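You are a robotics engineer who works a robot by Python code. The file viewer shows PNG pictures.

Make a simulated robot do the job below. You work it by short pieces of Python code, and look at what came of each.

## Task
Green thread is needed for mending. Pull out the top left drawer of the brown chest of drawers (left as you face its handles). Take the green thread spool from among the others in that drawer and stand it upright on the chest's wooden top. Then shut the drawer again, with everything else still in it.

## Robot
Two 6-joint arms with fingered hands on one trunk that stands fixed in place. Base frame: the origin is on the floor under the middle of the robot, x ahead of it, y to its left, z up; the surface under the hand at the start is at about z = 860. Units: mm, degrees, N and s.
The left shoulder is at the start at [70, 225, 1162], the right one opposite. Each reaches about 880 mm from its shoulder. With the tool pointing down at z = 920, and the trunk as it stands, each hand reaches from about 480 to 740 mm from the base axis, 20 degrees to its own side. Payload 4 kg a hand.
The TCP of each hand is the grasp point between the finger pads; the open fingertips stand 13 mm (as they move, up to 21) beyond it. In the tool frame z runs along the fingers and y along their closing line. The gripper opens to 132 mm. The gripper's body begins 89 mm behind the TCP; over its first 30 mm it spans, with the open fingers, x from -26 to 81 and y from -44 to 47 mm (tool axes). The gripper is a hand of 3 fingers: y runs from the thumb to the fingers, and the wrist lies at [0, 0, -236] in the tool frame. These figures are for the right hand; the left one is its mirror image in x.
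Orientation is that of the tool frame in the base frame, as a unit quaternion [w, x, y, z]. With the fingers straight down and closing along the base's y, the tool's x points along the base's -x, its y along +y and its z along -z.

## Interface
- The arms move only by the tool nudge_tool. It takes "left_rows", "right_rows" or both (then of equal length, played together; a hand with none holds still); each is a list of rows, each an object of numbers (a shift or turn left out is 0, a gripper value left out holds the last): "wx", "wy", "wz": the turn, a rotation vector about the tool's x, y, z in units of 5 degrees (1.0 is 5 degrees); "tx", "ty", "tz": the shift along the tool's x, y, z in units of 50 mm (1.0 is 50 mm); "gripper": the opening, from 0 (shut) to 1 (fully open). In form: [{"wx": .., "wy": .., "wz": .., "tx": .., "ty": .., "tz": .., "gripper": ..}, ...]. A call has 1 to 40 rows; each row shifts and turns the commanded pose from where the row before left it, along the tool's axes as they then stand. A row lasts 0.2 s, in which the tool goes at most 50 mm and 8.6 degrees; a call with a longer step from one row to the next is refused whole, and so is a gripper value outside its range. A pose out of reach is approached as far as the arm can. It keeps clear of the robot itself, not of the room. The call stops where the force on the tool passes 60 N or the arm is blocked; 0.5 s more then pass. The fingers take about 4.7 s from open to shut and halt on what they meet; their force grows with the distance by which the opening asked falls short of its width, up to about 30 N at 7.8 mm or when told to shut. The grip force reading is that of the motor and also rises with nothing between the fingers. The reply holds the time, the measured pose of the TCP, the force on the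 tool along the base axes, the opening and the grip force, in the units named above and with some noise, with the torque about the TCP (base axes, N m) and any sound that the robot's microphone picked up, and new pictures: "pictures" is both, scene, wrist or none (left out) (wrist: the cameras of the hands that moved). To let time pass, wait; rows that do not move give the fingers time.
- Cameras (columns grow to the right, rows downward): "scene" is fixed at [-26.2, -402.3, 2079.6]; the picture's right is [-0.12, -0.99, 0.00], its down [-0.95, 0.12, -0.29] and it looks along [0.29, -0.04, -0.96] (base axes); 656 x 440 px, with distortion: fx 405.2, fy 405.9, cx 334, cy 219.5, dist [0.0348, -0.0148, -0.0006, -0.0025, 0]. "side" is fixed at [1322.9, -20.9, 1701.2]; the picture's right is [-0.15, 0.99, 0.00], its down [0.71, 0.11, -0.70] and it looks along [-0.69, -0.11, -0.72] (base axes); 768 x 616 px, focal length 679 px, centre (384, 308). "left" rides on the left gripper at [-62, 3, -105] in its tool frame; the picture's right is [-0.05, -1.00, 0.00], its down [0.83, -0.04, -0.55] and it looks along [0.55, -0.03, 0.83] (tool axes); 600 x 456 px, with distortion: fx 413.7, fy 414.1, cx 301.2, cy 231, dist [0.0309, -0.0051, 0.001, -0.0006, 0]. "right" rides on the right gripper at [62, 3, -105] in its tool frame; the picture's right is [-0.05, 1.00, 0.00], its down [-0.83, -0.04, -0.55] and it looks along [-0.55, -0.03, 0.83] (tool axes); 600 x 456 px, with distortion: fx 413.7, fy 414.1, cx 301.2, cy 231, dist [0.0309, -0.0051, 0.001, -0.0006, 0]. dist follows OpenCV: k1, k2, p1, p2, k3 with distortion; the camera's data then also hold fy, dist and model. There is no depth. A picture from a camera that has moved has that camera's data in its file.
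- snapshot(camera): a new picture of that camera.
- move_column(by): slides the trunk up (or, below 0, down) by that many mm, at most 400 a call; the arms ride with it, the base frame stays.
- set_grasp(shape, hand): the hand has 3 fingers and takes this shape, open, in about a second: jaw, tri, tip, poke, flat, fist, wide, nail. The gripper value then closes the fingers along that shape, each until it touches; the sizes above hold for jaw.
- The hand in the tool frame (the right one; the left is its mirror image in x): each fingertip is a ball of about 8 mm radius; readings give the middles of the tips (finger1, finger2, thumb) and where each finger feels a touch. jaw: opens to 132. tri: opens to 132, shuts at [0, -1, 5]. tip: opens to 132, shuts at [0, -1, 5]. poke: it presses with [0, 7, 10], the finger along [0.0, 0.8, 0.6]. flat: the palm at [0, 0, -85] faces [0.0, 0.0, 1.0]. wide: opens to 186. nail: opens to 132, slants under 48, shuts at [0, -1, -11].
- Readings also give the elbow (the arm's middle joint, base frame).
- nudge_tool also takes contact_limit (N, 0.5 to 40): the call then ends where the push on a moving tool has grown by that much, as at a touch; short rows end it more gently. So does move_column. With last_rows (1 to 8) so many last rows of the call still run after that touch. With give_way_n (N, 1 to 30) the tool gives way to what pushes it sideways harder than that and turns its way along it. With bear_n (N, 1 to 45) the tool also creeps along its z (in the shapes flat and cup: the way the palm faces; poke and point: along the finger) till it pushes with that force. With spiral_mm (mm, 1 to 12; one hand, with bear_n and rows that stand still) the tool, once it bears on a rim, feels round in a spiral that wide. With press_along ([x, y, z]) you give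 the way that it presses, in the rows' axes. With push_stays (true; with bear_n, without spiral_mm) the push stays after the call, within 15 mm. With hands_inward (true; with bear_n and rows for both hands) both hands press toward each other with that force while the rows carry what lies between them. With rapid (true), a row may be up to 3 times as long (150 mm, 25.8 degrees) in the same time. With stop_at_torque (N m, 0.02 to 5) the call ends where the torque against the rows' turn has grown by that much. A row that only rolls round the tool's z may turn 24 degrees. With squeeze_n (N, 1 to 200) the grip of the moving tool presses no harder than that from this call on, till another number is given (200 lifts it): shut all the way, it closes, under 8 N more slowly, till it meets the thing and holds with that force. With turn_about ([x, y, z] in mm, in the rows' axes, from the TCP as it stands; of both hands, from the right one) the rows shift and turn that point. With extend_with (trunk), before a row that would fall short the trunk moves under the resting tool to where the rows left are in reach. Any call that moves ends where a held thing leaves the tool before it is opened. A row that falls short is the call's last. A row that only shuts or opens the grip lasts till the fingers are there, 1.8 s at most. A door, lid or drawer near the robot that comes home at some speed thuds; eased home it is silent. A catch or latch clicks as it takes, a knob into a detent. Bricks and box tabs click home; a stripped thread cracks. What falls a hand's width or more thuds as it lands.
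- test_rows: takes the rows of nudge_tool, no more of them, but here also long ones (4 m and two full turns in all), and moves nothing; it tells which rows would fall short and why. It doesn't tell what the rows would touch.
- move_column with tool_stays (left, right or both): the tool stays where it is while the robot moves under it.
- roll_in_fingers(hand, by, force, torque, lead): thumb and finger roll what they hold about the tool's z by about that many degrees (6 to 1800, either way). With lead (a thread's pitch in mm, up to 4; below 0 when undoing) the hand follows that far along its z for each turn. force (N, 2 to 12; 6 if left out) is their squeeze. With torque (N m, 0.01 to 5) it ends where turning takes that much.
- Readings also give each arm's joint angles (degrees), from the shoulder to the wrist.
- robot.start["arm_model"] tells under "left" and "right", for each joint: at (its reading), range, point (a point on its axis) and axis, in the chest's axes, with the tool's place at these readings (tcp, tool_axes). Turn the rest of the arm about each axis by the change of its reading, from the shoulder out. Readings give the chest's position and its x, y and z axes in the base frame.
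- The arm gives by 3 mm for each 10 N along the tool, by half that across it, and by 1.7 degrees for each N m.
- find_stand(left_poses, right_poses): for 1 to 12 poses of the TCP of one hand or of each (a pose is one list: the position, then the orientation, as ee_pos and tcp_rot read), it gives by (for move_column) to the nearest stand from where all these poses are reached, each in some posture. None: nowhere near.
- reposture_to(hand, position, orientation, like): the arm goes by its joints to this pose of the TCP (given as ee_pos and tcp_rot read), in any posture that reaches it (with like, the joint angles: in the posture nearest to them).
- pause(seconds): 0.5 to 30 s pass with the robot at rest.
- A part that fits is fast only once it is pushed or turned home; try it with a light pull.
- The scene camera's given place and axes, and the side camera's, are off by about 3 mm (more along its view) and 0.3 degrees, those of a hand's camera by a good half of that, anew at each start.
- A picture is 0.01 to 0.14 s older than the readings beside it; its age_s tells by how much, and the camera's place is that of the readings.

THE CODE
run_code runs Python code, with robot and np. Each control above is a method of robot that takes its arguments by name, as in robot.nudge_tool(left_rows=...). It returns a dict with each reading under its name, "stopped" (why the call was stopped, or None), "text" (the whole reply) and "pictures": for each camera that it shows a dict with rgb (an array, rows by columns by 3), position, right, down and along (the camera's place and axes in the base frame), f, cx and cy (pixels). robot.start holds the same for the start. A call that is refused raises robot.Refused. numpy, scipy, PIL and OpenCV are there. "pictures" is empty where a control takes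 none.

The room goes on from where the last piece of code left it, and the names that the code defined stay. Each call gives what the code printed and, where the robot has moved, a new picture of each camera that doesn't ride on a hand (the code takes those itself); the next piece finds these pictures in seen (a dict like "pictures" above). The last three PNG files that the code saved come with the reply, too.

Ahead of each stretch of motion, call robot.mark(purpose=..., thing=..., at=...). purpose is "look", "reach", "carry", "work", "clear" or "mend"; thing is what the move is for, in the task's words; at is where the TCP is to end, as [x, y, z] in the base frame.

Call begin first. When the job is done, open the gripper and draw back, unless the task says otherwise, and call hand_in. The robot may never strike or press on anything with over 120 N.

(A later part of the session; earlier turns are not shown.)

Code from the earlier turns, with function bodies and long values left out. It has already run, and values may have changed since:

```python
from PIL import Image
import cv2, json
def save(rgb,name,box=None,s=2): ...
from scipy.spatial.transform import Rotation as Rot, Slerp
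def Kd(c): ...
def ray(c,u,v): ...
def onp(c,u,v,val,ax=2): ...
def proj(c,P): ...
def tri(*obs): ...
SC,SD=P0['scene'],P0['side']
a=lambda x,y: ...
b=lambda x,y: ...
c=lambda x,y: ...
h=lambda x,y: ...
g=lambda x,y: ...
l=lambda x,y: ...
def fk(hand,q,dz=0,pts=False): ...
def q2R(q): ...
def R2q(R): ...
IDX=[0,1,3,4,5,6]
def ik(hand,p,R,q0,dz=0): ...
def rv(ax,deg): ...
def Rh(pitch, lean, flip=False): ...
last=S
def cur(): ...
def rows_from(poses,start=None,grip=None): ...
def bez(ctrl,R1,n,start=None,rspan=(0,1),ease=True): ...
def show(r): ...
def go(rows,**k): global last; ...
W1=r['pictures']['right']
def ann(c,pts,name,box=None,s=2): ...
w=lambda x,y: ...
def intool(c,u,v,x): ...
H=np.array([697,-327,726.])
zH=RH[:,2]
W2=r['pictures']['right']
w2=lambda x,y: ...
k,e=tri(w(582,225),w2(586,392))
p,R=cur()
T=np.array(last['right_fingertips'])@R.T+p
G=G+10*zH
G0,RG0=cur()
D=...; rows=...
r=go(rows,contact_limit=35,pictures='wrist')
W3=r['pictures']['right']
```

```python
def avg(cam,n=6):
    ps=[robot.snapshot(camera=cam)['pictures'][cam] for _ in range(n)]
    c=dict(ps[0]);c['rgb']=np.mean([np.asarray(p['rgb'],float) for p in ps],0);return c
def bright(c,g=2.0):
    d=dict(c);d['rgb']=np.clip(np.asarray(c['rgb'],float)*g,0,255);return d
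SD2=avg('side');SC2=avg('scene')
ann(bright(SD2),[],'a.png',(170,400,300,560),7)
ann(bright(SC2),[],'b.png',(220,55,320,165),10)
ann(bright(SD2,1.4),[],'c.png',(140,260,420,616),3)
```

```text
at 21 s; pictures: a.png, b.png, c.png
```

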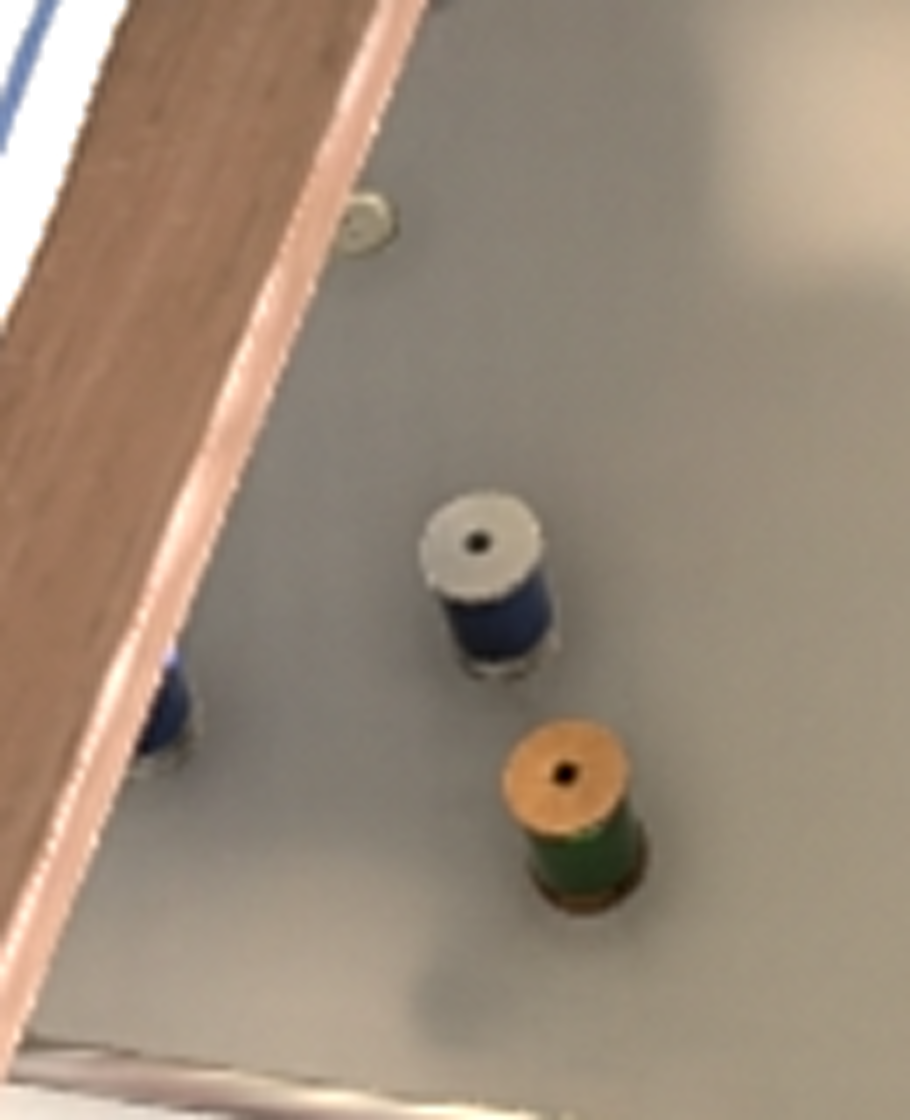

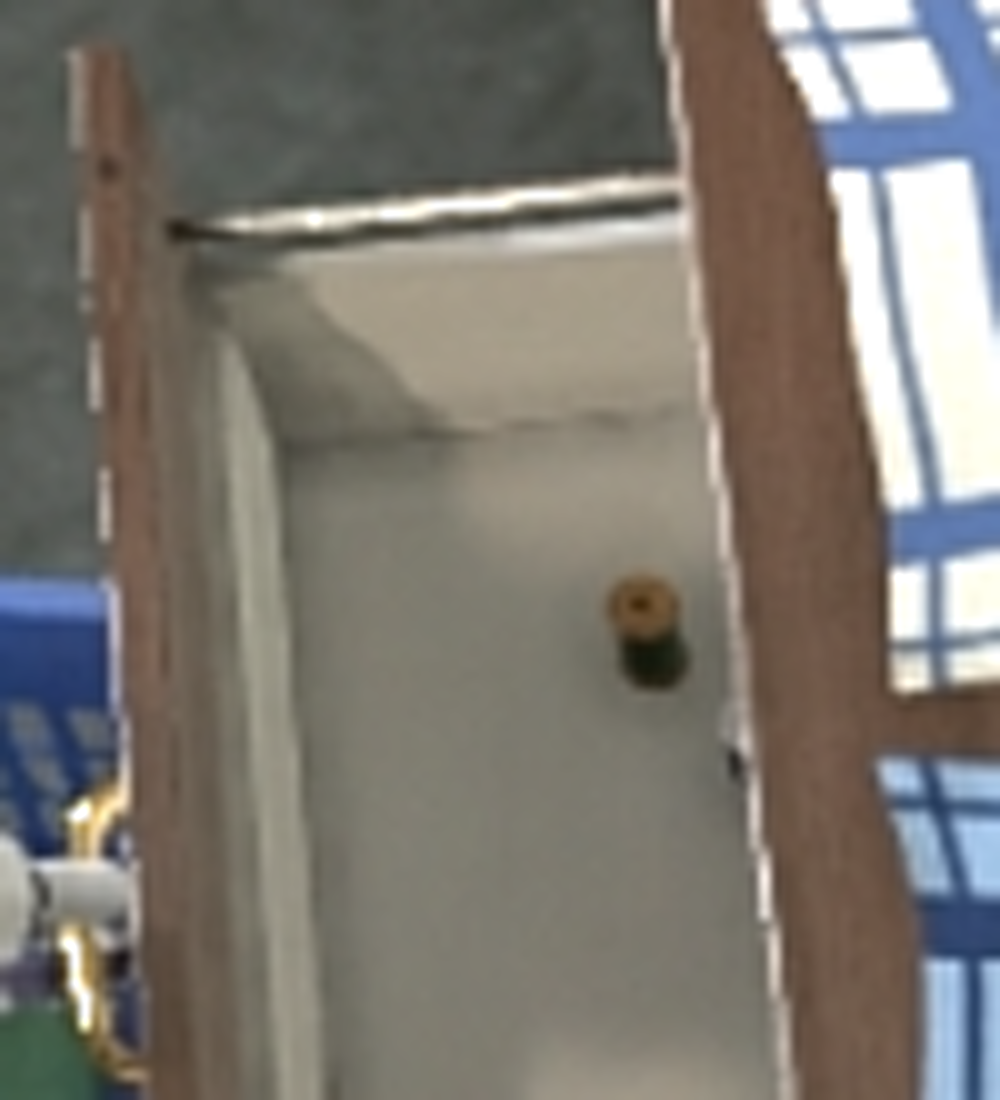

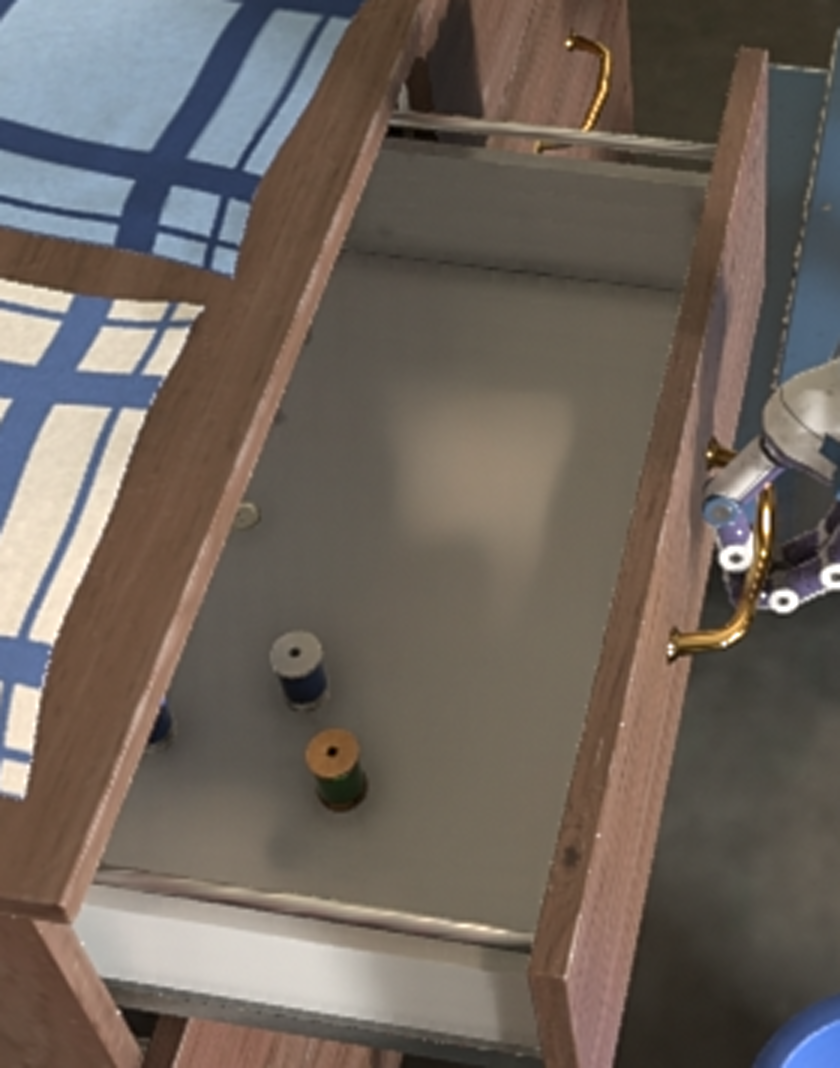

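```python
oS=np.array([1.3,2.8]);oC=np.array([-1.1,-1.6])
sa=lambda x,y:(SD,170+x/7-.5-oS[0],400+y/7-.5-oS[1])
sc=lambda x,y:(SD,140+x/3-.5-oS[0],260+y/3-.5-oS[1])
sb=lambda x,y:(SC,220+x/10-.5-oC[0],55+y/10-.5-oC[1])
gt,e=tri(sa(565,774),sb(642,606));print('green top',gt,e)
print('green base',onp(*sa(589,856),gt[0],0))
print('dia',np.linalg.norm(onp(*sa(503,778),gt[2])-onp(*sa(629,772),gt[2])))
print('blue top',onp(*sa(479,543),gt[2]),'blue2 base',onp(*sa(148,725),gt[2]-43),'button',onp(*sa(362,222),gt[2]-42))
print('front top corner',tri(sc(566,978),sb(75,50)),tri(sc(533,972),sb(120,45)))
print('rail',tri(sc(531,940),sb(170,228)))
print('top corner',tri((SD,b(483,1085)[1]-oS[0],b(483,1085)[2]-oS[1]),(SC,a(136,109)[1]-oC[0],a(136,109)[2]-oC[1])))
print('floor far edge',onp(*sb(450,432),gt[2]-43))
```

```text
green top [ 828.2 -317.9  686.8] [1.5, 1.5]
green base [ 828.2 -319.6  645.9]
dia 29.00508298233714
blue top [ 773.5 -357.3  686.8] blue2 base [ 810.7 -436.1  643.8] button [ 663.3 -430.8  644.8]
front top corner (array([ 985.8, -145.6,  834.5]), [1.6, 1.6]) (array([ 985.8, -160.9,  834.6]), [0.7, 0.7])
rail (array([ 949.3, -168.9,  781. ]), [5.8, 5.8])
top corner (array([ 998.5, -358.6,  860.7]), [1.8, 1.8])
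floor far edge [ 941.9 -244.2  643.8]
at 21 s; pictures: none, as the robot has not moved
```

```python
def ortho(c,off,name,z=860,xr=(0,1020),yr=(-340,-860),s=1.3,gain=1.6,marks=()):
    xs=np.arange(xr[1],xr[0],-1/s);ys=np.arange(yr[0],yr[1],-1/s)
    X,Y=np.meshgrid(xs,ys,indexing='ij')
    uv=(proj(c,np.c_[X.ravel(),Y.ravel(),np.full(X.size,z)])+off).reshape(X.shape+(2,)).astype(np.float32)
    im=cv2.remap(np.clip(np.asarray(c['rgb'],float)*gain,0,255).astype(np.uint8),uv[...,0],uv[...,1],cv2.INTER_CUBIC)
    for x in range(0,1001,100):
        r_=int((xr[1]-x)*s);cv2.line(im,(0,r_),(im.shape[1],r_),(0,255,255),1);cv2.putText(im,str(x),(2,r_-2),0,.45,(255,255,0))
    for y in range(-400,-851,-100):
        c_=int((yr[0]-y)*s);cv2.line(im,(c_,0),(c_,im.shape[0]),(0,255,255),1);cv2.putText(im,str(y),(c_+2,12),0,.45,(255,255,0))
    return im
Image.fromarray(np.hstack([ortho(SC2,oC,''),ortho(SD2,oS,'')])).save('a.png')
def Rg(lean,tilt,yaw): return rv([0,0,1],yaw)@Rh(90-tilt,lean)
SP=np.array([828.,-318,670])
def dcyl(P,cx,cy,top,rad):
    dr=np.hypot(P[0]-cx,P[1]-cy)-rad;dz=P[2]-top
    return np.hypot(max(dr,0),max(dz,0))
q0=last['right_joint angles']
for lean,tilt,yaw in [(30,6,-6),(32,6,-6),(32,9,0),(35,6,-6),(35,9,0),(38,9,0)]:
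    R=Rg(lean,tilt,yaw);p=SP-4.5*R[:,2]
    th=np.array([[0,-31,4.5],[0,-40,-14],[0,-57,-45.]])
    pts=[th[i]*(1-s)+th[i+1]*s for i in (0,1) for s in np.linspace(0,1,8)]
    cl=min(dcyl(p+R@v,773.5,-357.3,687,14.5) for v in pts)-11
    out=[]
    for dz in (-120,-160,-200,-250):
        q,e=ik('right',p,R,q0,dz);out.append((dz,round(q[3]),round(e)))
    print(lean,tilt,yaw,'clear',round(cl,1),'wrist',p-236*R[:,2],out,np.round(q[IDX]))
    print('   ',robot.find_stand(right_poses=[list(map(float,list(p)+R2q(R)))])['text'].split('\n')[0])
```

```text
30 6 -6 clear 13.7 wrist [ 710.7 -283.8  877.1] [(-120, 11, 2), (-160, 27, 0), (-200, 33, 0), (-250, 36, 0)] [106.   6.  36. -11. -39. -85.]
    by: None
32 6 -6 clear 12.8 wrist [ 703.5 -283.5  872.8] [(-120, 24, 0), (-160, 33, 0), (-200, 38, 0), (-250, 41, 0)] [108.   6.  41. -12. -34. -84.]
    by: None
32 9 0 clear 17.6 wrist [ 700.6 -286.1  871.4] [(-120, 27, 0), (-160, 35, 0), (-200, 40, 0), (-250, 43, 0)] [109.   6.  43. -11. -32. -91.]
    by: None
35 6 -6 clear 11.2 wrist [ 693.  -283.1  865.9] [(-120, 33, 0), (-160, 40, 0), (-200, 45, 0), (-250, 47, 0)] [111.   6.  47. -15. -28. -81.]
    by: None
35 9 0 clear 16.2 wrist [ 690.1 -287.2  864.6] [(-120, 35, 0), (-160, 42, 0), (-200, 46, 0), (-250, 49, 0)] [111.   6.  49. -13. -26. -90.]
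    by: None
38 9 0 clear 14.6 wrist [ 679.9 -288.4  857.2] [(-120, 41, 0), (-160, 47, 0), (-200, 51, 0), (-250, 54, 0)] [113.   7.  54. -15. -20. -88.]
    by: None
at 21 s; pictures: scene, side, a.png
```

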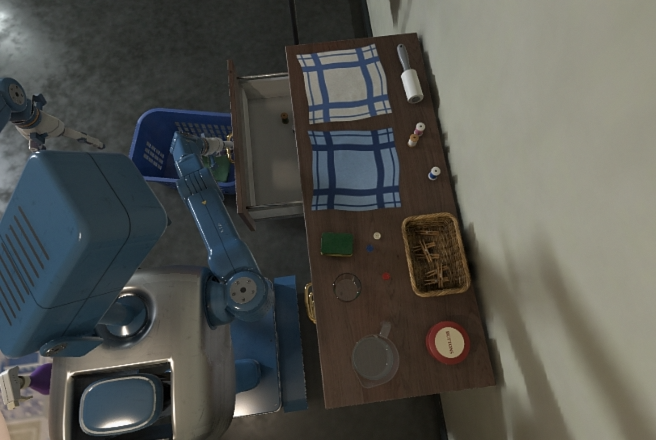

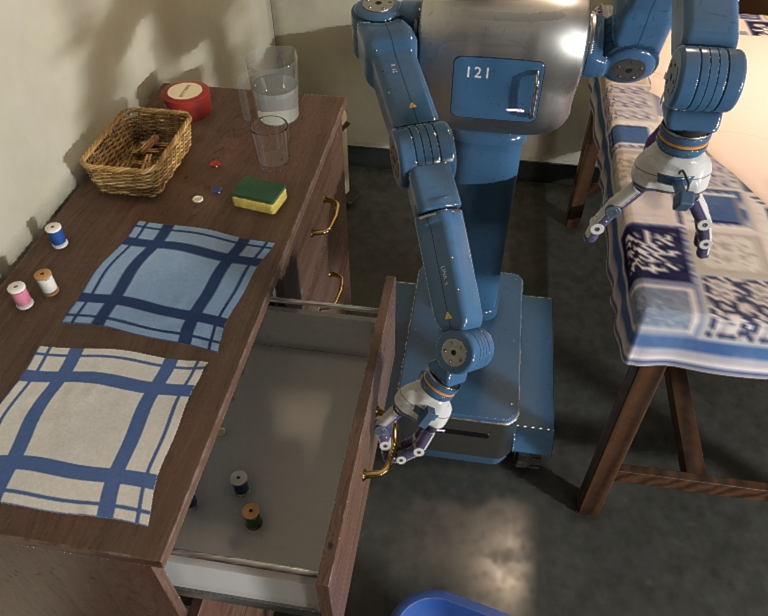

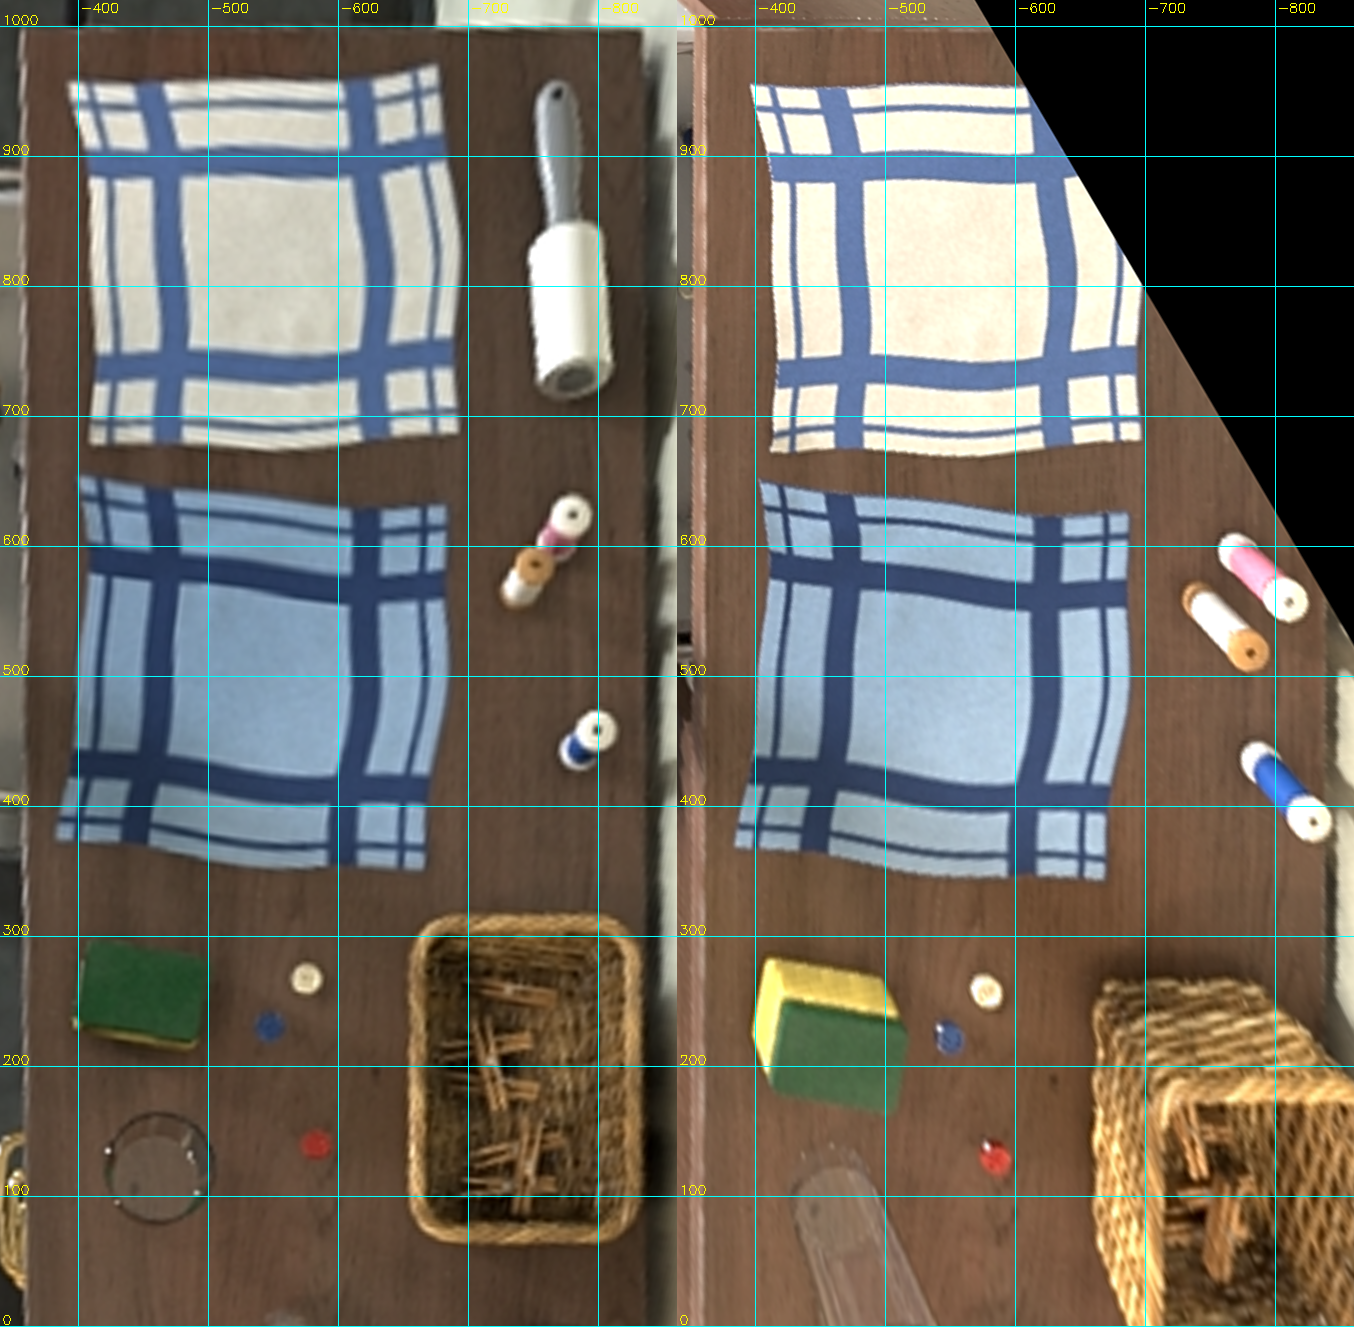

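```python
R=Rg(35,6,-6);p=SP-4.5*R[:,2]
print(robot.find_stand(right_poses=[list(map(float,list(p)+R2q(R)))])['text'])
for lean in (32,35,38,42,46,50):
    R=Rg(lean,7,-5);p=SP-4.5*R[:,2]
    print(lean,robot.find_stand(right_poses=[list(map(float,list(p)+R2q(R)))])['text'].split('\n')[0])
    for dz in (0,-140,-180,-220):
        pp=p-[0.019*dz,0,dz]
        print('   ',dz,robot.test_rows(right_rows=rows_from([(pp-150*R[:,2],R),(pp,R)]))['text'].split('\n')[0][:200])
```

```text
by: None
32 by: None
    0 right hand would fall short: row 2 (row 2: the arm is stretched; short by 62.0 mm and 0.0 degrees; the last pose is in reach with the trunk moved by -200.0 mm; with extend_with the robot looks for a p
    -140 every row is in reach
    -180 every row is in reach
    -220 every row is in reach
35 by: None
    0 right hand would fall short: row 2 (row 2: the arm is stretched; short by 49.0 mm and 0.0 degrees; the last pose is in reach with the trunk moved by -150.0 mm; with extend_with the robot looks for a p
    -140 every row is in reach
    -180 every row is in reach
    -220 every row is in reach
38 by: None
    0 right hand would fall short: row 2 (row 2: the arm is stretched; short by 40.0 mm and 0.0 degrees; the last pose is in reach with the trunk moved by -100.0 mm; with extend_with the robot looks for a p
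    -140 every row is in reach
    -180 every row is in reach
    -220 every row is in reach
42 by: -300.0
    0 right hand would fall short: row 2 (row 2: the arm is stretched; short by 56.0 mm and 0.0 degrees; the last pose is in reach with the trunk moved by -100.0 mm; with extend_with the robot looks for a p
    -140 every row is in reach
    -180 every row is in reach
    -220 every row is in reach
46 by: -300.0
    0 right hand would fall short: row 2 (row 2: the arm is stretched; short by 44.0 mm and 0.0 degrees; the last pose is in reach with the trunk moved by -100.0 mm; with extend_with the robot looks for a p
    -140 every row is in reach
    -180 every row is in reach
    -220 every row is in reach
50 by: -300.0
    0 right hand would fall short: row 1, 2 (row 1: joint 4 at its end (1 is at the shoulder); short by 11.0 mm and 3.0 degrees; the last pose is in reach with the trunk moved by -50.0 mm; with extend_with 
    -140 every row is in reach
    -180 every row is in reach
    -220 every row is in reach
at 21 s; pictures: scene, side
```

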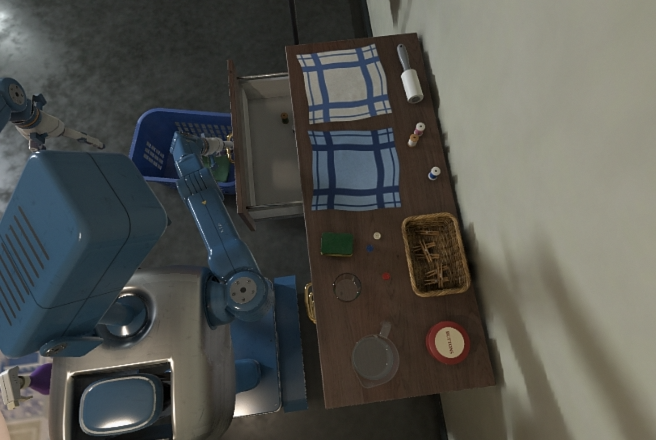

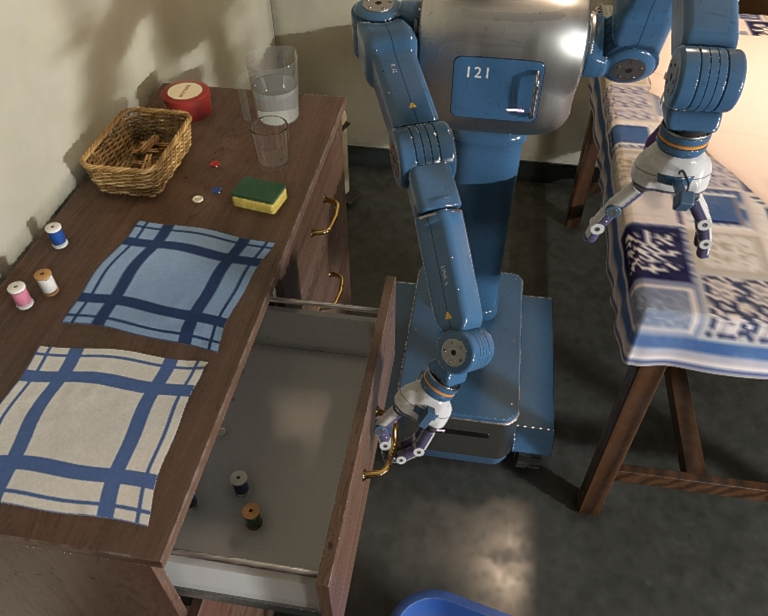

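```python
from scipy.interpolate import PchipInterpolator, CubicSpline
def spl(wps,ns,start=None):
    p,R=start or cur()
    t=np.r_[0,np.cumsum(ns)]
    Pp=np.array([p]+[np.array(w_[0],float) for w_ in wps]);V=np.array([np.zeros(3)]+[Rot.from_matrix(w_[1]@R.T).as_rotvec() for w_ in wps])
    fp,fv=PchipInterpolator(t,Pp),PchipInterpolator(t,V)
    return [(fp(i),Rot.from_rotvec(fv(i)).as_matrix()@R) for i in range(1,t[-1]+1)]
def handpts(op):
    d=op/2+8.5-22.8
    th=np.array([[0,-22.8-d,4.5],[0,-32.5-.8*d,-13.6],[0,-51.2-.5*d,-43]]);rr=[8.5,10,12]
    out=[]
    chains=[th]+[np.array([[x,22.8+d,4.7],[x,37+.8*d,-13.3],[x,46.5+.5*d,-45.5]]) for x in (12,-12)]
    for ch in chains:
        for i in (0,1):
            for s in np.linspace(0,1,4): out.append((ch[i]*(1-s)+ch[i+1]*s,rr[i]*(1-s)+rr[i+1]*s))
    out+=[(np.array([0,y,-112.]),30) for y in (-18,18)]+[(np.array([0,0,-160.]),36),(np.array([0,0,-195.]),48),(np.array([0,0,-236.]),55),(np.array([66,3,-108.]),20)]
    return out
def dbox(P,lo,hi): return np.linalg.norm(np.maximum(0,np.maximum(np.array(lo)-P,P-np.array(hi))))
def clear(p,R,op,yf=-146):
    hp=[(p+R@v,r_) for v,r_ in handpts(op)]
    return dict(front=round(min(dbox(P,[410,yf-18,620],[990,yf,835])-r_ for P,r_ in hp)),
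      bar=round(min(dbox(P,[650,yf+38.5,719],[750,yf+38.5,719])-r_-5.5 for P,r_ in hp)),
      top=round(min(dbox(P,[-195,-830,836],[1000,-358,861])-r_ for P,r_ in hp)),
      blue=round(min(dcyl(P,773.5,-357.3,687,14.5)-r_ for P,r_ in hp)),
      green=round(min(dcyl(P,SP[0],SP[1],687,14.5)-r_ for P,r_ in hp)))
RS=Rg(33,7,-5)
G1,RG1=cur();print(clear(G1,RG1,-12),clear(G1,RG1,22))
path=spl([(G1+[0,3.5,2],Rh(61,19)),([701,-104,735],Rh(62,19)),([702,-88,795],Rh(76,21)),([708,-98,870],Rh(86,25)),([728,-175,918],Rg(30,6,-3)),([755,-266,925],RS)],[3,3,3,3,3,4])
q=last['right_joint angles']
for i,(p,R) in enumerate(path):
    q,e=ik('right',p,R,q);print(i,p,np.round(q[IDX]),round(e),clear(p,R,22 if i<12 else 50))
print(robot.test_rows(right_rows=rows_from(path))['text'].split('\n')[0])
```

```text
{'front': 4, 'bar': -5, 'top': 227, 'blue': 227, 'green': 213} {'front': -3, 'bar': 8, 'top': 218, 'blue': 214, 'green': 202}
0 [ 702.7 -112.5  710.4] [ 83. -21.  33. -48. -52. -43.] 0 {'front': -2, 'bar': 8, 'top': 219, 'blue': 215, 'green': 203}
1 [ 702.7 -111.3  711.1] [ 83. -21.  32. -48. -52. -42.] 0 {'front': -1, 'bar': 8, 'top': 220, 'blue': 216, 'green': 204}
2 [ 702.7 -109.9  712.2] [ 83. -22.  32. -48. -52. -42.] 0 {'front': 0, 'bar': 8, 'top': 221, 'blue': 218, 'green': 205}
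3 [ 702.3 -108.4  716.2] [ 84. -22.  34. -48. -52. -42.] 0 {'front': 2, 'bar': 6, 'top': 222, 'blue': 220, 'green': 207}
4 [ 701.4 -106.5  724.5] [ 87. -22.  37. -47. -51. -41.] 0 {'front': 3, 'bar': 4, 'top': 221, 'blue': 223, 'green': 211}
5 [ 701. -104.  735.] [ 90. -23.  40. -46. -50. -41.] 0 {'front': 5, 'bar': 3, 'top': 221, 'blue': 228, 'green': 215}
6 [701.1 -98.6 750.5] [ 95. -23.  47. -42. -45. -42.] 1 {'front': 8, 'bar': 14, 'top': 221, 'blue': 236, 'green': 223}
7 [701.5 -91.5 772. ] [102. -23.  55. -35. -38. -44.] 0 {'front': 9, 'bar': 36, 'top': 221, 'blue': 248, 'green': 235}
8 [702. -88. 795.] [108. -23.  62. -27. -31. -48.] 0 {'front': 10, 'bar': 59, 'top': 220, 'blue': 259, 'green': 246}
9 [703.1 -89.3 820. ] [113. -22.  68. -19. -26. -55.] 0 {'front': 17, 'bar': 82, 'top': 215, 'blue': 268, 'green': 255}
10 [705.2 -92.8 846.8] [118. -20.  73.  -9. -23. -64.] 0 {'front': 25, 'bar': 107, 'top': 210, 'blue': 278, 'green': 265}
11 [708. -98. 870.] [122. -19.  76.  -4. -21. -69.] 0 {'front': 34, 'bar': 129, 'top': 207, 'blue': 286, 'green': 274}
12 [ 713.1 -115.2  890.4] [125. -18.  78.  -6. -20. -68.] 0 {'front': 45, 'bar': 147, 'top': 191, 'blue': 277, 'green': 268}
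13 [ 720.5 -145.6  908.4] [127. -15.  80. -11. -19. -65.] 0 {'front': 60, 'bar': 163, 'top': 172, 'blue': 271, 'green': 264}
14 [ 728. -175.  918.] [127. -11.  81. -18. -18. -62.] 0 {'front': 61, 'bar': 175, 'top': 151, 'blue': 262, 'green': 258}
15 [ 734.7 -198.9  920.9] [127.  -8.  80. -23. -17. -60.] 0 {'front': 64, 'bar': 183, 'top': 130, 'blue': 252, 'green': 251}
16 [ 741.5 -222.1  923.1] [127.  -5.  80. -27. -17. -59.] 0 {'front': 70, 'bar': 193, 'top': 111, 'blue': 245, 'green': 245}
17 [ 748.2 -244.5  924.5] [126.  -2.  79. -30. -16. -58.] 0 {'front': 81, 'bar': 204, 'top': 94, 'blue': 239, 'green': 241}
18 [ 755. -266.  925.] [125.   1.  77. -31. -17. -60.] 0 {'front': 94, 'bar': 215, 'top': 78, 'blue': 234, 'green': 236}
right hand would fall short: row 9, 10, 11, 12, 13, 14 (row 9: the arm would meet the robot's body; short by 23.0 mm and 5.0 degrees; another posture of the arm reaches the last pose; with extend_with the robot looks for a place from which the rows are in reach)
at 21 s; pictures: scene, side
```

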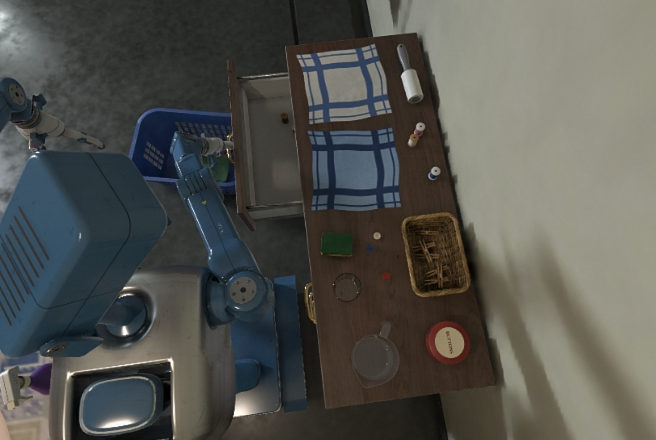

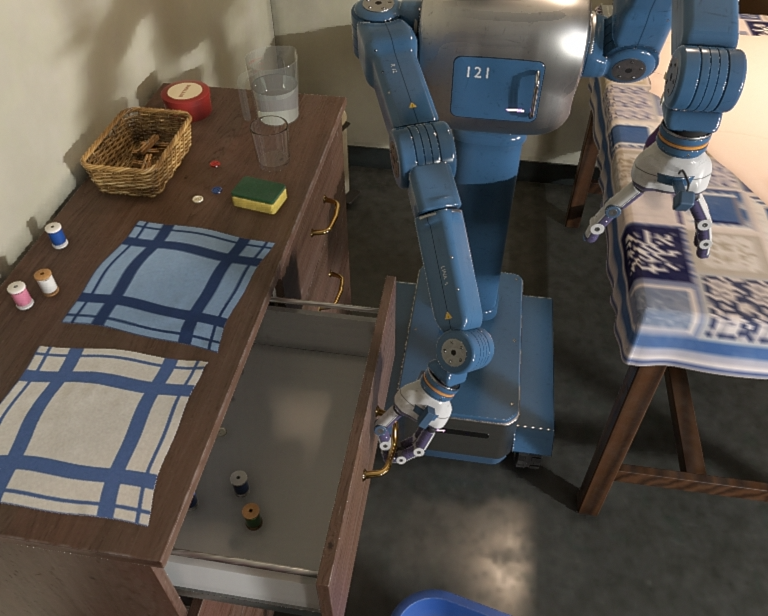

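```python
WP=[([704,-104.5,733],Rh(63,19)),([716,-89,768],Rh(77,20)),([732,-80,812],Rh(88,23)),([746,-104,876],Rh(88,27)),([758,-180,916],Rg(31,5,-3)),([765,-266,925],RS)]
G1b=G1+[0,3.5,2]
path=spl(WP,[3,2,2,3,3,4],start=(G1b,Rh(61,19)))
q=last['right_joint angles']
for i,(p,R) in enumerate(path):
    q,e=ik('right',p,R,q);print(i,p,np.round(q[IDX]),round(e),clear(p,R,22 if i<9 else 50))
rel=bez([G1b],Rh(61,19),5,ease=False)
rows=rows_from(rel+path,grip=[0.17]*(5+9)+[0.39]*(len(path)-9))
print(max(np.linalg.norm([x['wx'],x['wy'],x['wz']])*5 for x in rows))
print(robot.test_rows(right_rows=rows)['text'].split('\n')[0])
for d in range(0,161,20): print(d,clear(path[-1][0]-[0.019*d,0,d],RS,52))
```

```text
0 [ 702.8 -109.2  715.6] [ 84. -22.  34. -48. -51. -42.] 0 {'front': 1, 'bar': 6, 'top': 221, 'blue': 219, 'green': 206}
1 [ 703.3 -107.3  723.2] [ 86. -22.  36. -47. -50. -42.] 0 {'front': 2, 'bar': 4, 'top': 220, 'blue': 222, 'green': 209}
2 [ 704.  -104.5  733. ] [ 89. -22.  40. -45. -49. -42.] 0 {'front': 4, 'bar': 3, 'top': 220, 'blue': 226, 'green': 213}
3 [708.5 -97.4 748.2] [ 95. -22.  46. -38. -43. -44.] 0 {'front': 5, 'bar': 15, 'top': 219, 'blue': 234, 'green': 219}
4 [716. -89. 768.] [101. -20.  53. -27. -35. -51.] 0 {'front': 6, 'bar': 35, 'top': 218, 'blue': 245, 'green': 228}
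5 [724.2 -83.1 789.5] [105. -18.  57. -16. -29. -60.] 0 {'front': 6, 'bar': 54, 'top': 218, 'blue': 255, 'green': 237}
6 [732. -80. 812.] [109. -18.  60.  -8. -25. -66.] 0 {'front': 14, 'bar': 76, 'top': 218, 'blue': 265, 'green': 246}
7 [737.3 -83.5 834.6] [112. -17.  62.  -7. -25. -67.] 0 {'front': 24, 'bar': 98, 'top': 215, 'blue': 273, 'green': 253}
8 [741.8 -92.4 856.9] [115. -17.  65.  -5. -24. -69.] 0 {'front': 30, 'bar': 118, 'top': 208, 'blue': 278, 'green': 258}
9 [ 746. -104.  876.] [118. -16.  67.  -5. -23. -71.] 0 {'front': 31, 'bar': 137, 'top': 194, 'blue': 270, 'green': 252}
10 [ 750.5 -123.9  892.8] [120. -14.  69.  -7. -22. -70.] 0 {'front': 47, 'bar': 149, 'top': 182, 'blue': 267, 'green': 252}
11 [ 754.7 -152.6  907.5] [122. -12.  71. -12. -21. -68.] 0 {'front': 57, 'bar': 163, 'top': 164, 'blue': 261, 'green': 249}
12 [ 758. -180.  916.] [123.  -9.  73. -16. -20. -66.] 0 {'front': 59, 'bar': 174, 'top': 145, 'blue': 254, 'green': 245}
13 [ 760.4 -203.   919.6] [123.  -6.  73. -20. -19. -64.] 0 {'front': 63, 'bar': 183, 'top': 126, 'blue': 247, 'green': 241}
14 [ 762.5 -225.   922.5] [124.  -4.  74. -24. -19. -63.] 0 {'front': 70, 'bar': 194, 'top': 108, 'blue': 242, 'green': 238}
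15 [ 764.1 -246.1  924.3] [124.  -2.  74. -27. -18. -63.] 0 {'front': 81, 'bar': 205, 'top': 92, 'blue': 237, 'green': 236}
16 [ 765. -266.  925.] [124.   1.  74. -28. -18. -63.] 0 {'front': 94, 'bar': 215, 'top': 78, 'blue': 234, 'green': 234}
8.245691853086264
every row is in reach
0 {'front': 93, 'bar': 215, 'top': 78, 'blue': 234, 'green': 234}
20 {'front': 78, 'bar': 198, 'top': 64, 'blue': 214, 'green': 216}
40 {'front': 63, 'bar': 182, 'top': 54, 'blue': 195, 'green': 197}
60 {'front': 51, 'bar': 167, 'top': 46, 'blue': 175, 'green': 178}
80 {'front': 42, 'bar': 151, 'top': 38, 'blue': 156, 'green': 159}
100 {'front': 34, 'bar': 137, 'top': 31, 'blue': 137, 'green': 140}
120 {'front': 31, 'bar': 124, 'top': 30, 'blue': 118, 'green': 122}
140 {'front': 31, 'bar': 113, 'top': 31, 'blue': 99, 'green': 104}
160 {'front': 31, 'bar': 104, 'top': 39, 'blue': 81, 'green': 87}
at 21 s; pictures: scene, side
```

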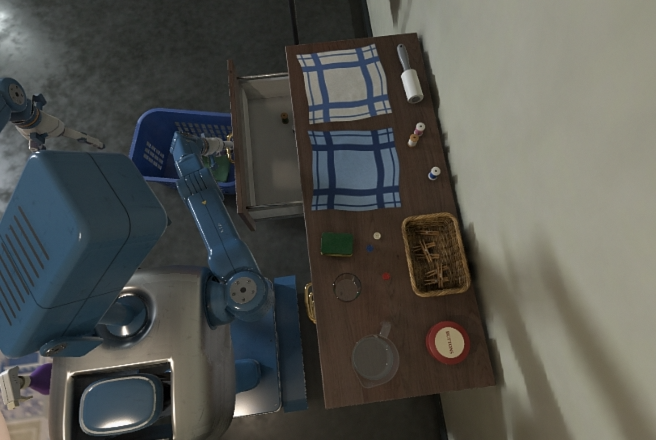

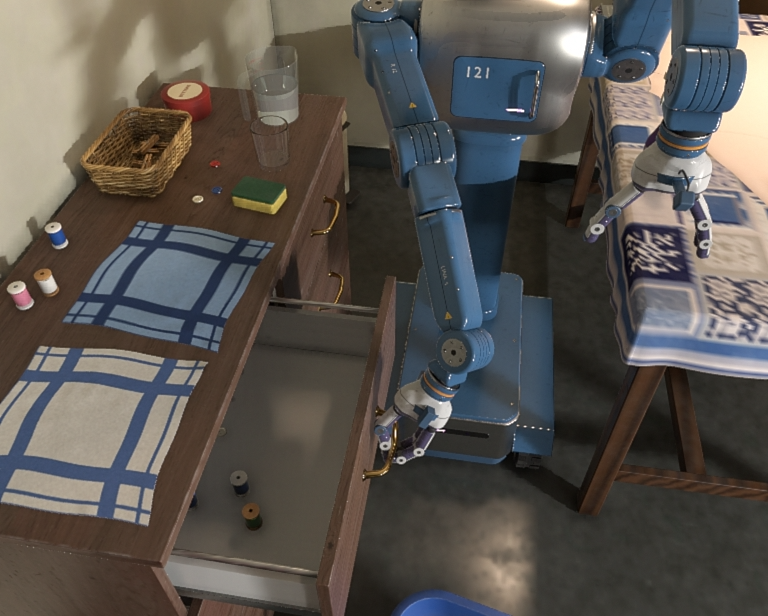

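```python
robot.mark(purpose='clear',thing='handle of the top left drawer',at=[704,-104,733])
r=go(rows_from(bez([G1b],Rh(61,19),5,ease=False),grip=0.17))
if not r['stopped'] and r['right_opening']>18:
    robot.mark(purpose='reach',thing='green thread spool',at=(SP-4.5*RS[:,2]).tolist())
    path=spl(WP,[3,3,2,3,3,4])
    r=go(rows_from(path,grip=[0.17]*10+[0.39]*(len(path)-10)),pictures='wrist')
    W4=r['pictures']['right'];ann(bright(W4,1.5),[[828,-318,687],[828,-318,644],[773.5,-357,687]],'a.png')
```

```text
time_s: 23.4
right_ee_pos: [700.6, -109.4, 716.4]
right_tcp_rot: [0.164, -0.042, 0.954, -0.246]
right_ft_force: [0.4, -1.6, -0.1]
right_wrist_torque: [-0.04, -0.01, 0.02]
right_opening: 23.1
right_grasp_force: 0.0
right_shape: jaw
right_fingertips: [[12.5, 19.6, 5.3], [-12.2, 19.4, 5.3], [-0.5, -20.4, 3.8]]
right_joint angles: [85.5, -22.1, 0.0, 36.8, -48.8, -50.3, -40.0]
right_elbow: [365.6, -105.3, 1108.7]
right joints allow a turn about the tool's z of: [220.0, -120.0]
trunk travel left (down, up): [-695.0, 145.0]
chest position: [21.3, -0.4, 1162.2]
time_s: 28.1
right_ee_pos: [759.8, -267.7, 926.2]
right_tcp_rot: [0.283, 0.026, 0.957, -0.063]
right_ft_force: [-0.3, 0.2, -0.8]
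right_wrist_torque: [-0.01, -0.03, -0.01]
right_opening: 50.8
right_grasp_force: 0.0
right_shape: jaw
right_fingertips: [[12.2, 33.3, 4.5], [-12.2, 33.0, 4.8], [0.6, -35.2, 4.0]]
right_joint angles: [124.9, 1.4, 0.0, 76.1, -28.9, -16.4, -62.8]
right_elbow: [351.8, -232.4, 1323.9]
right joints allow a turn about the tool's z of: [240.0, -100.0]
trunk travel left (down, up): [-695.0, 145.0]
chest position: [21.3, -0.5, 1162.2]
at 28 s; pictures: scene, side, a.png
```

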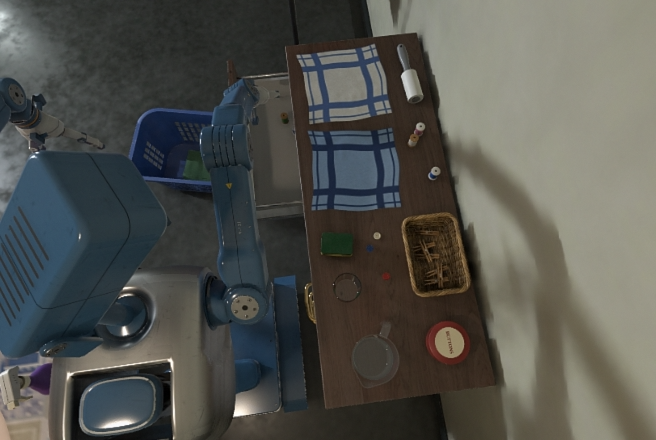

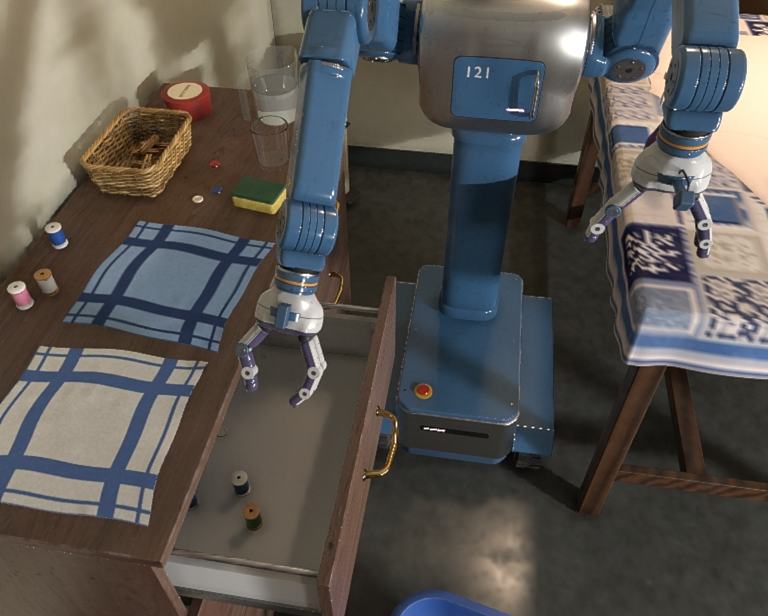

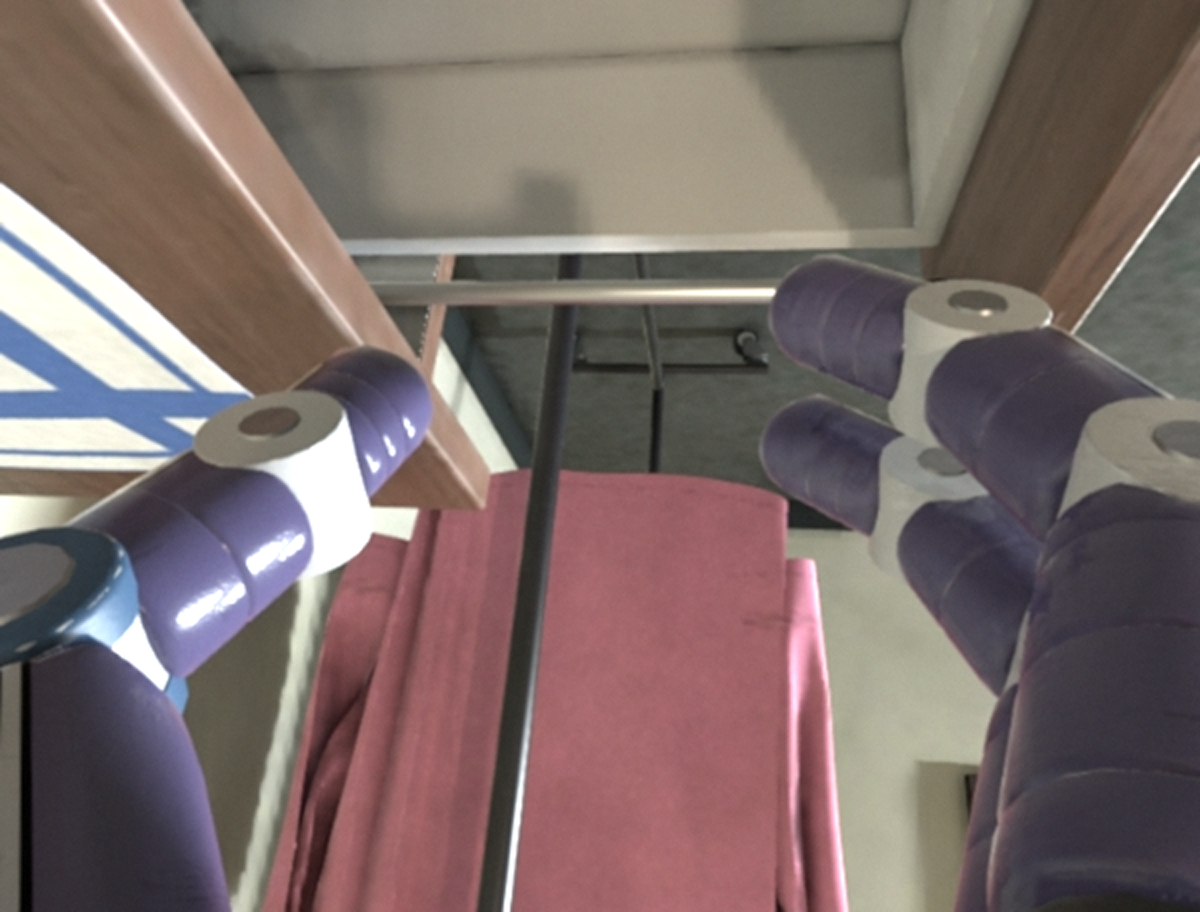

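```python
last=robot.move_column(by=-165);show(last)
W5=avg('right',3);ann(bright(W5,1.5),[[828,-316,687],[828,-316,644],[773.5,-355,687]],'a.png')
```

```text
time_s: 30.7
right_ee_pos: [759.0, -267.4, 761.8]
right_tcp_rot: [0.284, 0.025, 0.956, -0.064]
right_ft_force: [-0.1, 0.5, -0.7]
right_wrist_torque: [0.01, 0.0, 0.01]
right_opening: 50.8
right_grasp_force: 0.1
right_shape: jaw
right_fingertips: [[12.2, 33.3, 4.5], [-12.2, 33.0, 4.8], [0.6, -35.2, 4.0]]
right_joint angles: [124.4, 1.4, 0.0, 75.2, -28.3, -16.8, -63.3]
right_elbow: [351.9, -233.5, 1153.6]
trunk travel left (down, up): [-530.0, 310.0]
chest position: [19.3, 0.3, 996.6]
at 31 s; pictures: scene, side, a.png
```

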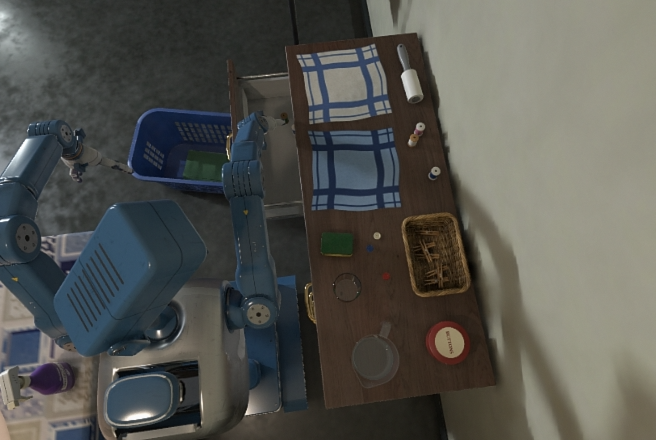

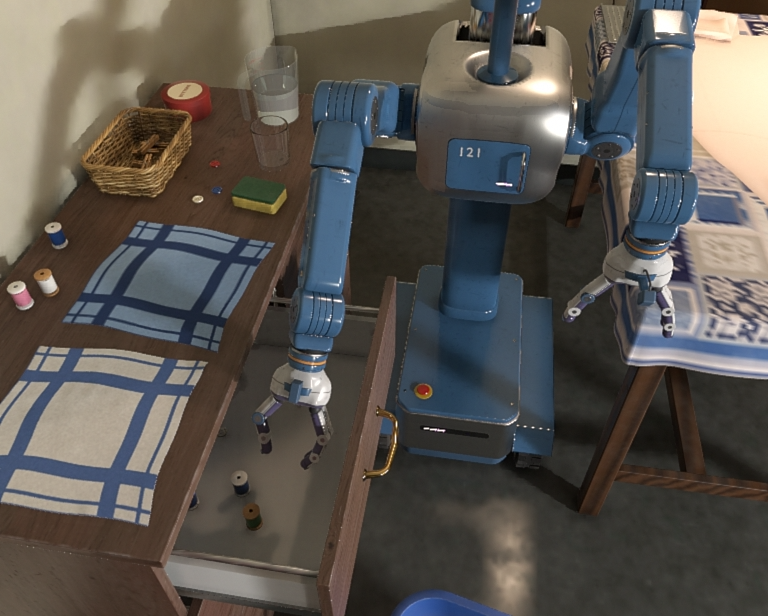

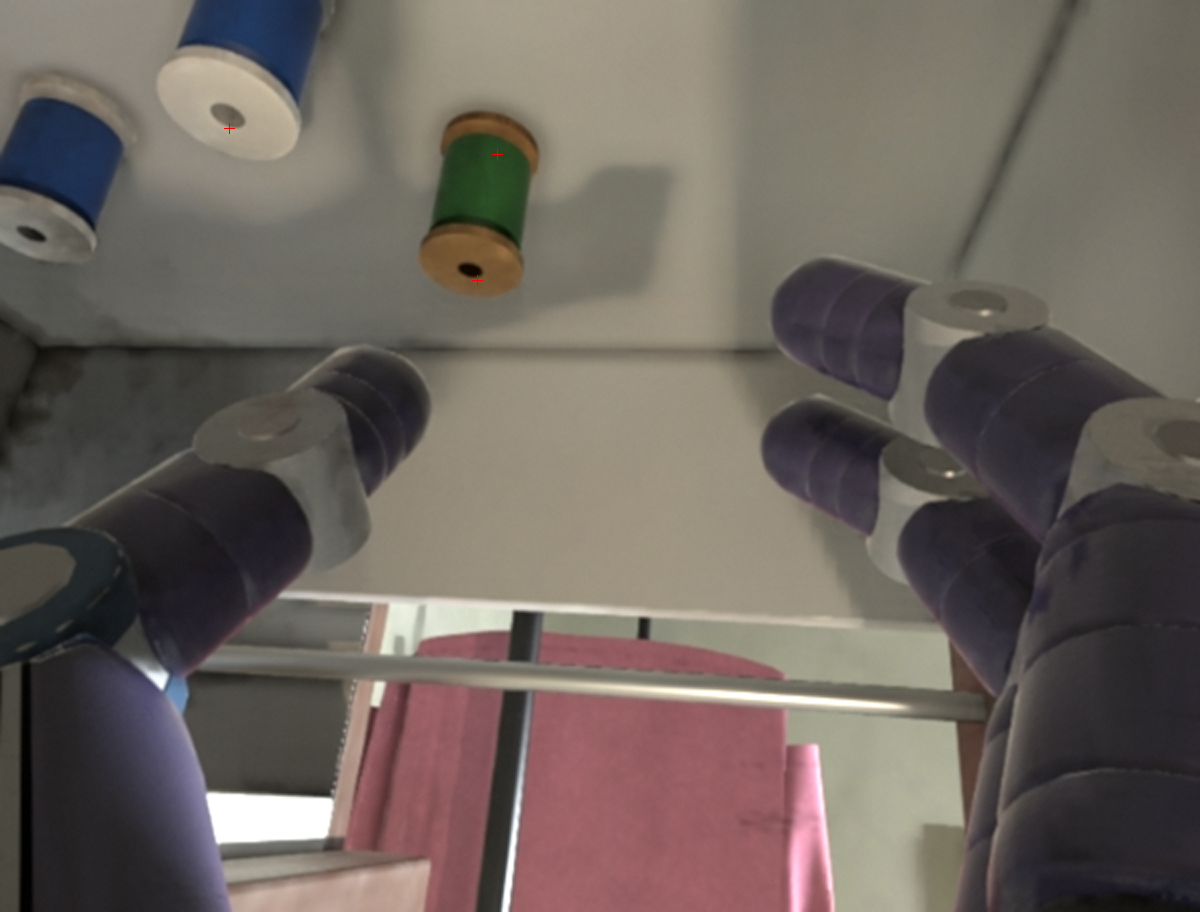

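```python
SD5=avg('side',5)
def darkspot(c,u,v,rad=2):
    g_=np.asarray(c['rgb'],float).sum(2);u,v=int(round(u)),int(round(v))
    s=g_[v-3:v+4,u-3:u+4];j,i=np.unravel_index(s.argmin(),s.shape);u+=i-3;v+=j-3
    s=g_[v-rad:v+rad+1,u-rad:u+rad+1];wt=np.clip(np.percentile(s,75)-s,0,None)
    yy,xx=np.mgrid[-rad:rad+1,-rad:rad+1];return u+(wt*xx).sum()/wt.sum(),v+(wt*yy).sum()/wt.sum()
w5=lambda x,y:(W5,x/2-.5,y/2-.5)
ug=np.array(darkspot(SD5,251,510));ub=np.array(darkspot(SD5,239,477));print(ug,ub)
gt,e=tri(w5(470,269),(SD,*(ug-oS)));print('green',gt,e)
bt,e=tri(w5(228,116),(SD,*(ub-oS)));print('blue',bt,e)
def ring(c,r_,n=16): return [np.array(c)+r_*np.array([np.cos(t),np.sin(t),0]) for t in np.linspace(0,2*np.pi,n,endpoint=False)]
ann(bright(W5,1.6),ring(gt,14.5)+ring(gt-[0,0,43],14.5),'a.png',(190,40,290,160),8)
SP=np.array([gt[0],gt[1],gt[2]-17.5]);GS=SP-4.5*RS[:,2]
path=bez([GS-85*RS[:,2],GS-45*RS[:,2],GS],RS,10)
for p,R in path: print(p,clear(p,R,51))
print(robot.test_rows(right_rows=rows_from(path))['text'].split('\n')[0])
```

```text
[250.5 510.2] [238.3 477.1]
green [ 827.5 -319.   683.8] [0.8, 0.8]
blue [ 772.7 -356.5  684.5] [0.9, 0.9]
[ 763.  -274.4  757.6] {'front': 40, 'bar': 108, 'top': 37, 'blue': 70, 'green': 79}
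[ 768.5 -282.7  751.4] {'front': 49, 'bar': 113, 'top': 37, 'blue': 61, 'green': 70}
[ 775.2 -291.1  743.2] {'front': 57, 'bar': 118, 'top': 35, 'blue': 50, 'green': 60}
[ 782.8 -298.6  733.3] {'front': 65, 'bar': 121, 'top': 28, 'blue': 39, 'green': 48}
[ 790.8 -304.7  722.1] {'front': 71, 'bar': 125, 'top': 25, 'blue': 28, 'green': 36}
[ 799.  -309.3  710.1] {'front': 75, 'bar': 128, 'top': 26, 'blue': 19, 'green': 25}
[ 807.  -312.7  698. ] {'front': 74, 'bar': 132, 'top': 26, 'blue': 14, 'green': 15}
[ 814.3 -315.2  686.8] {'front': 71, 'bar': 136, 'top': 24, 'blue': 12, 'green': 10}
[ 820.5 -317.1  677.2] {'front': 69, 'bar': 140, 'top': 22, 'blue': 12, 'green': 10}
[ 825.1 -318.4  670. ] {'front': 68, 'bar': 143, 'top': 20, 'blue': 12, 'green': 11}
every row is in reach
at 31 s; pictures: scene, side, a.png
```

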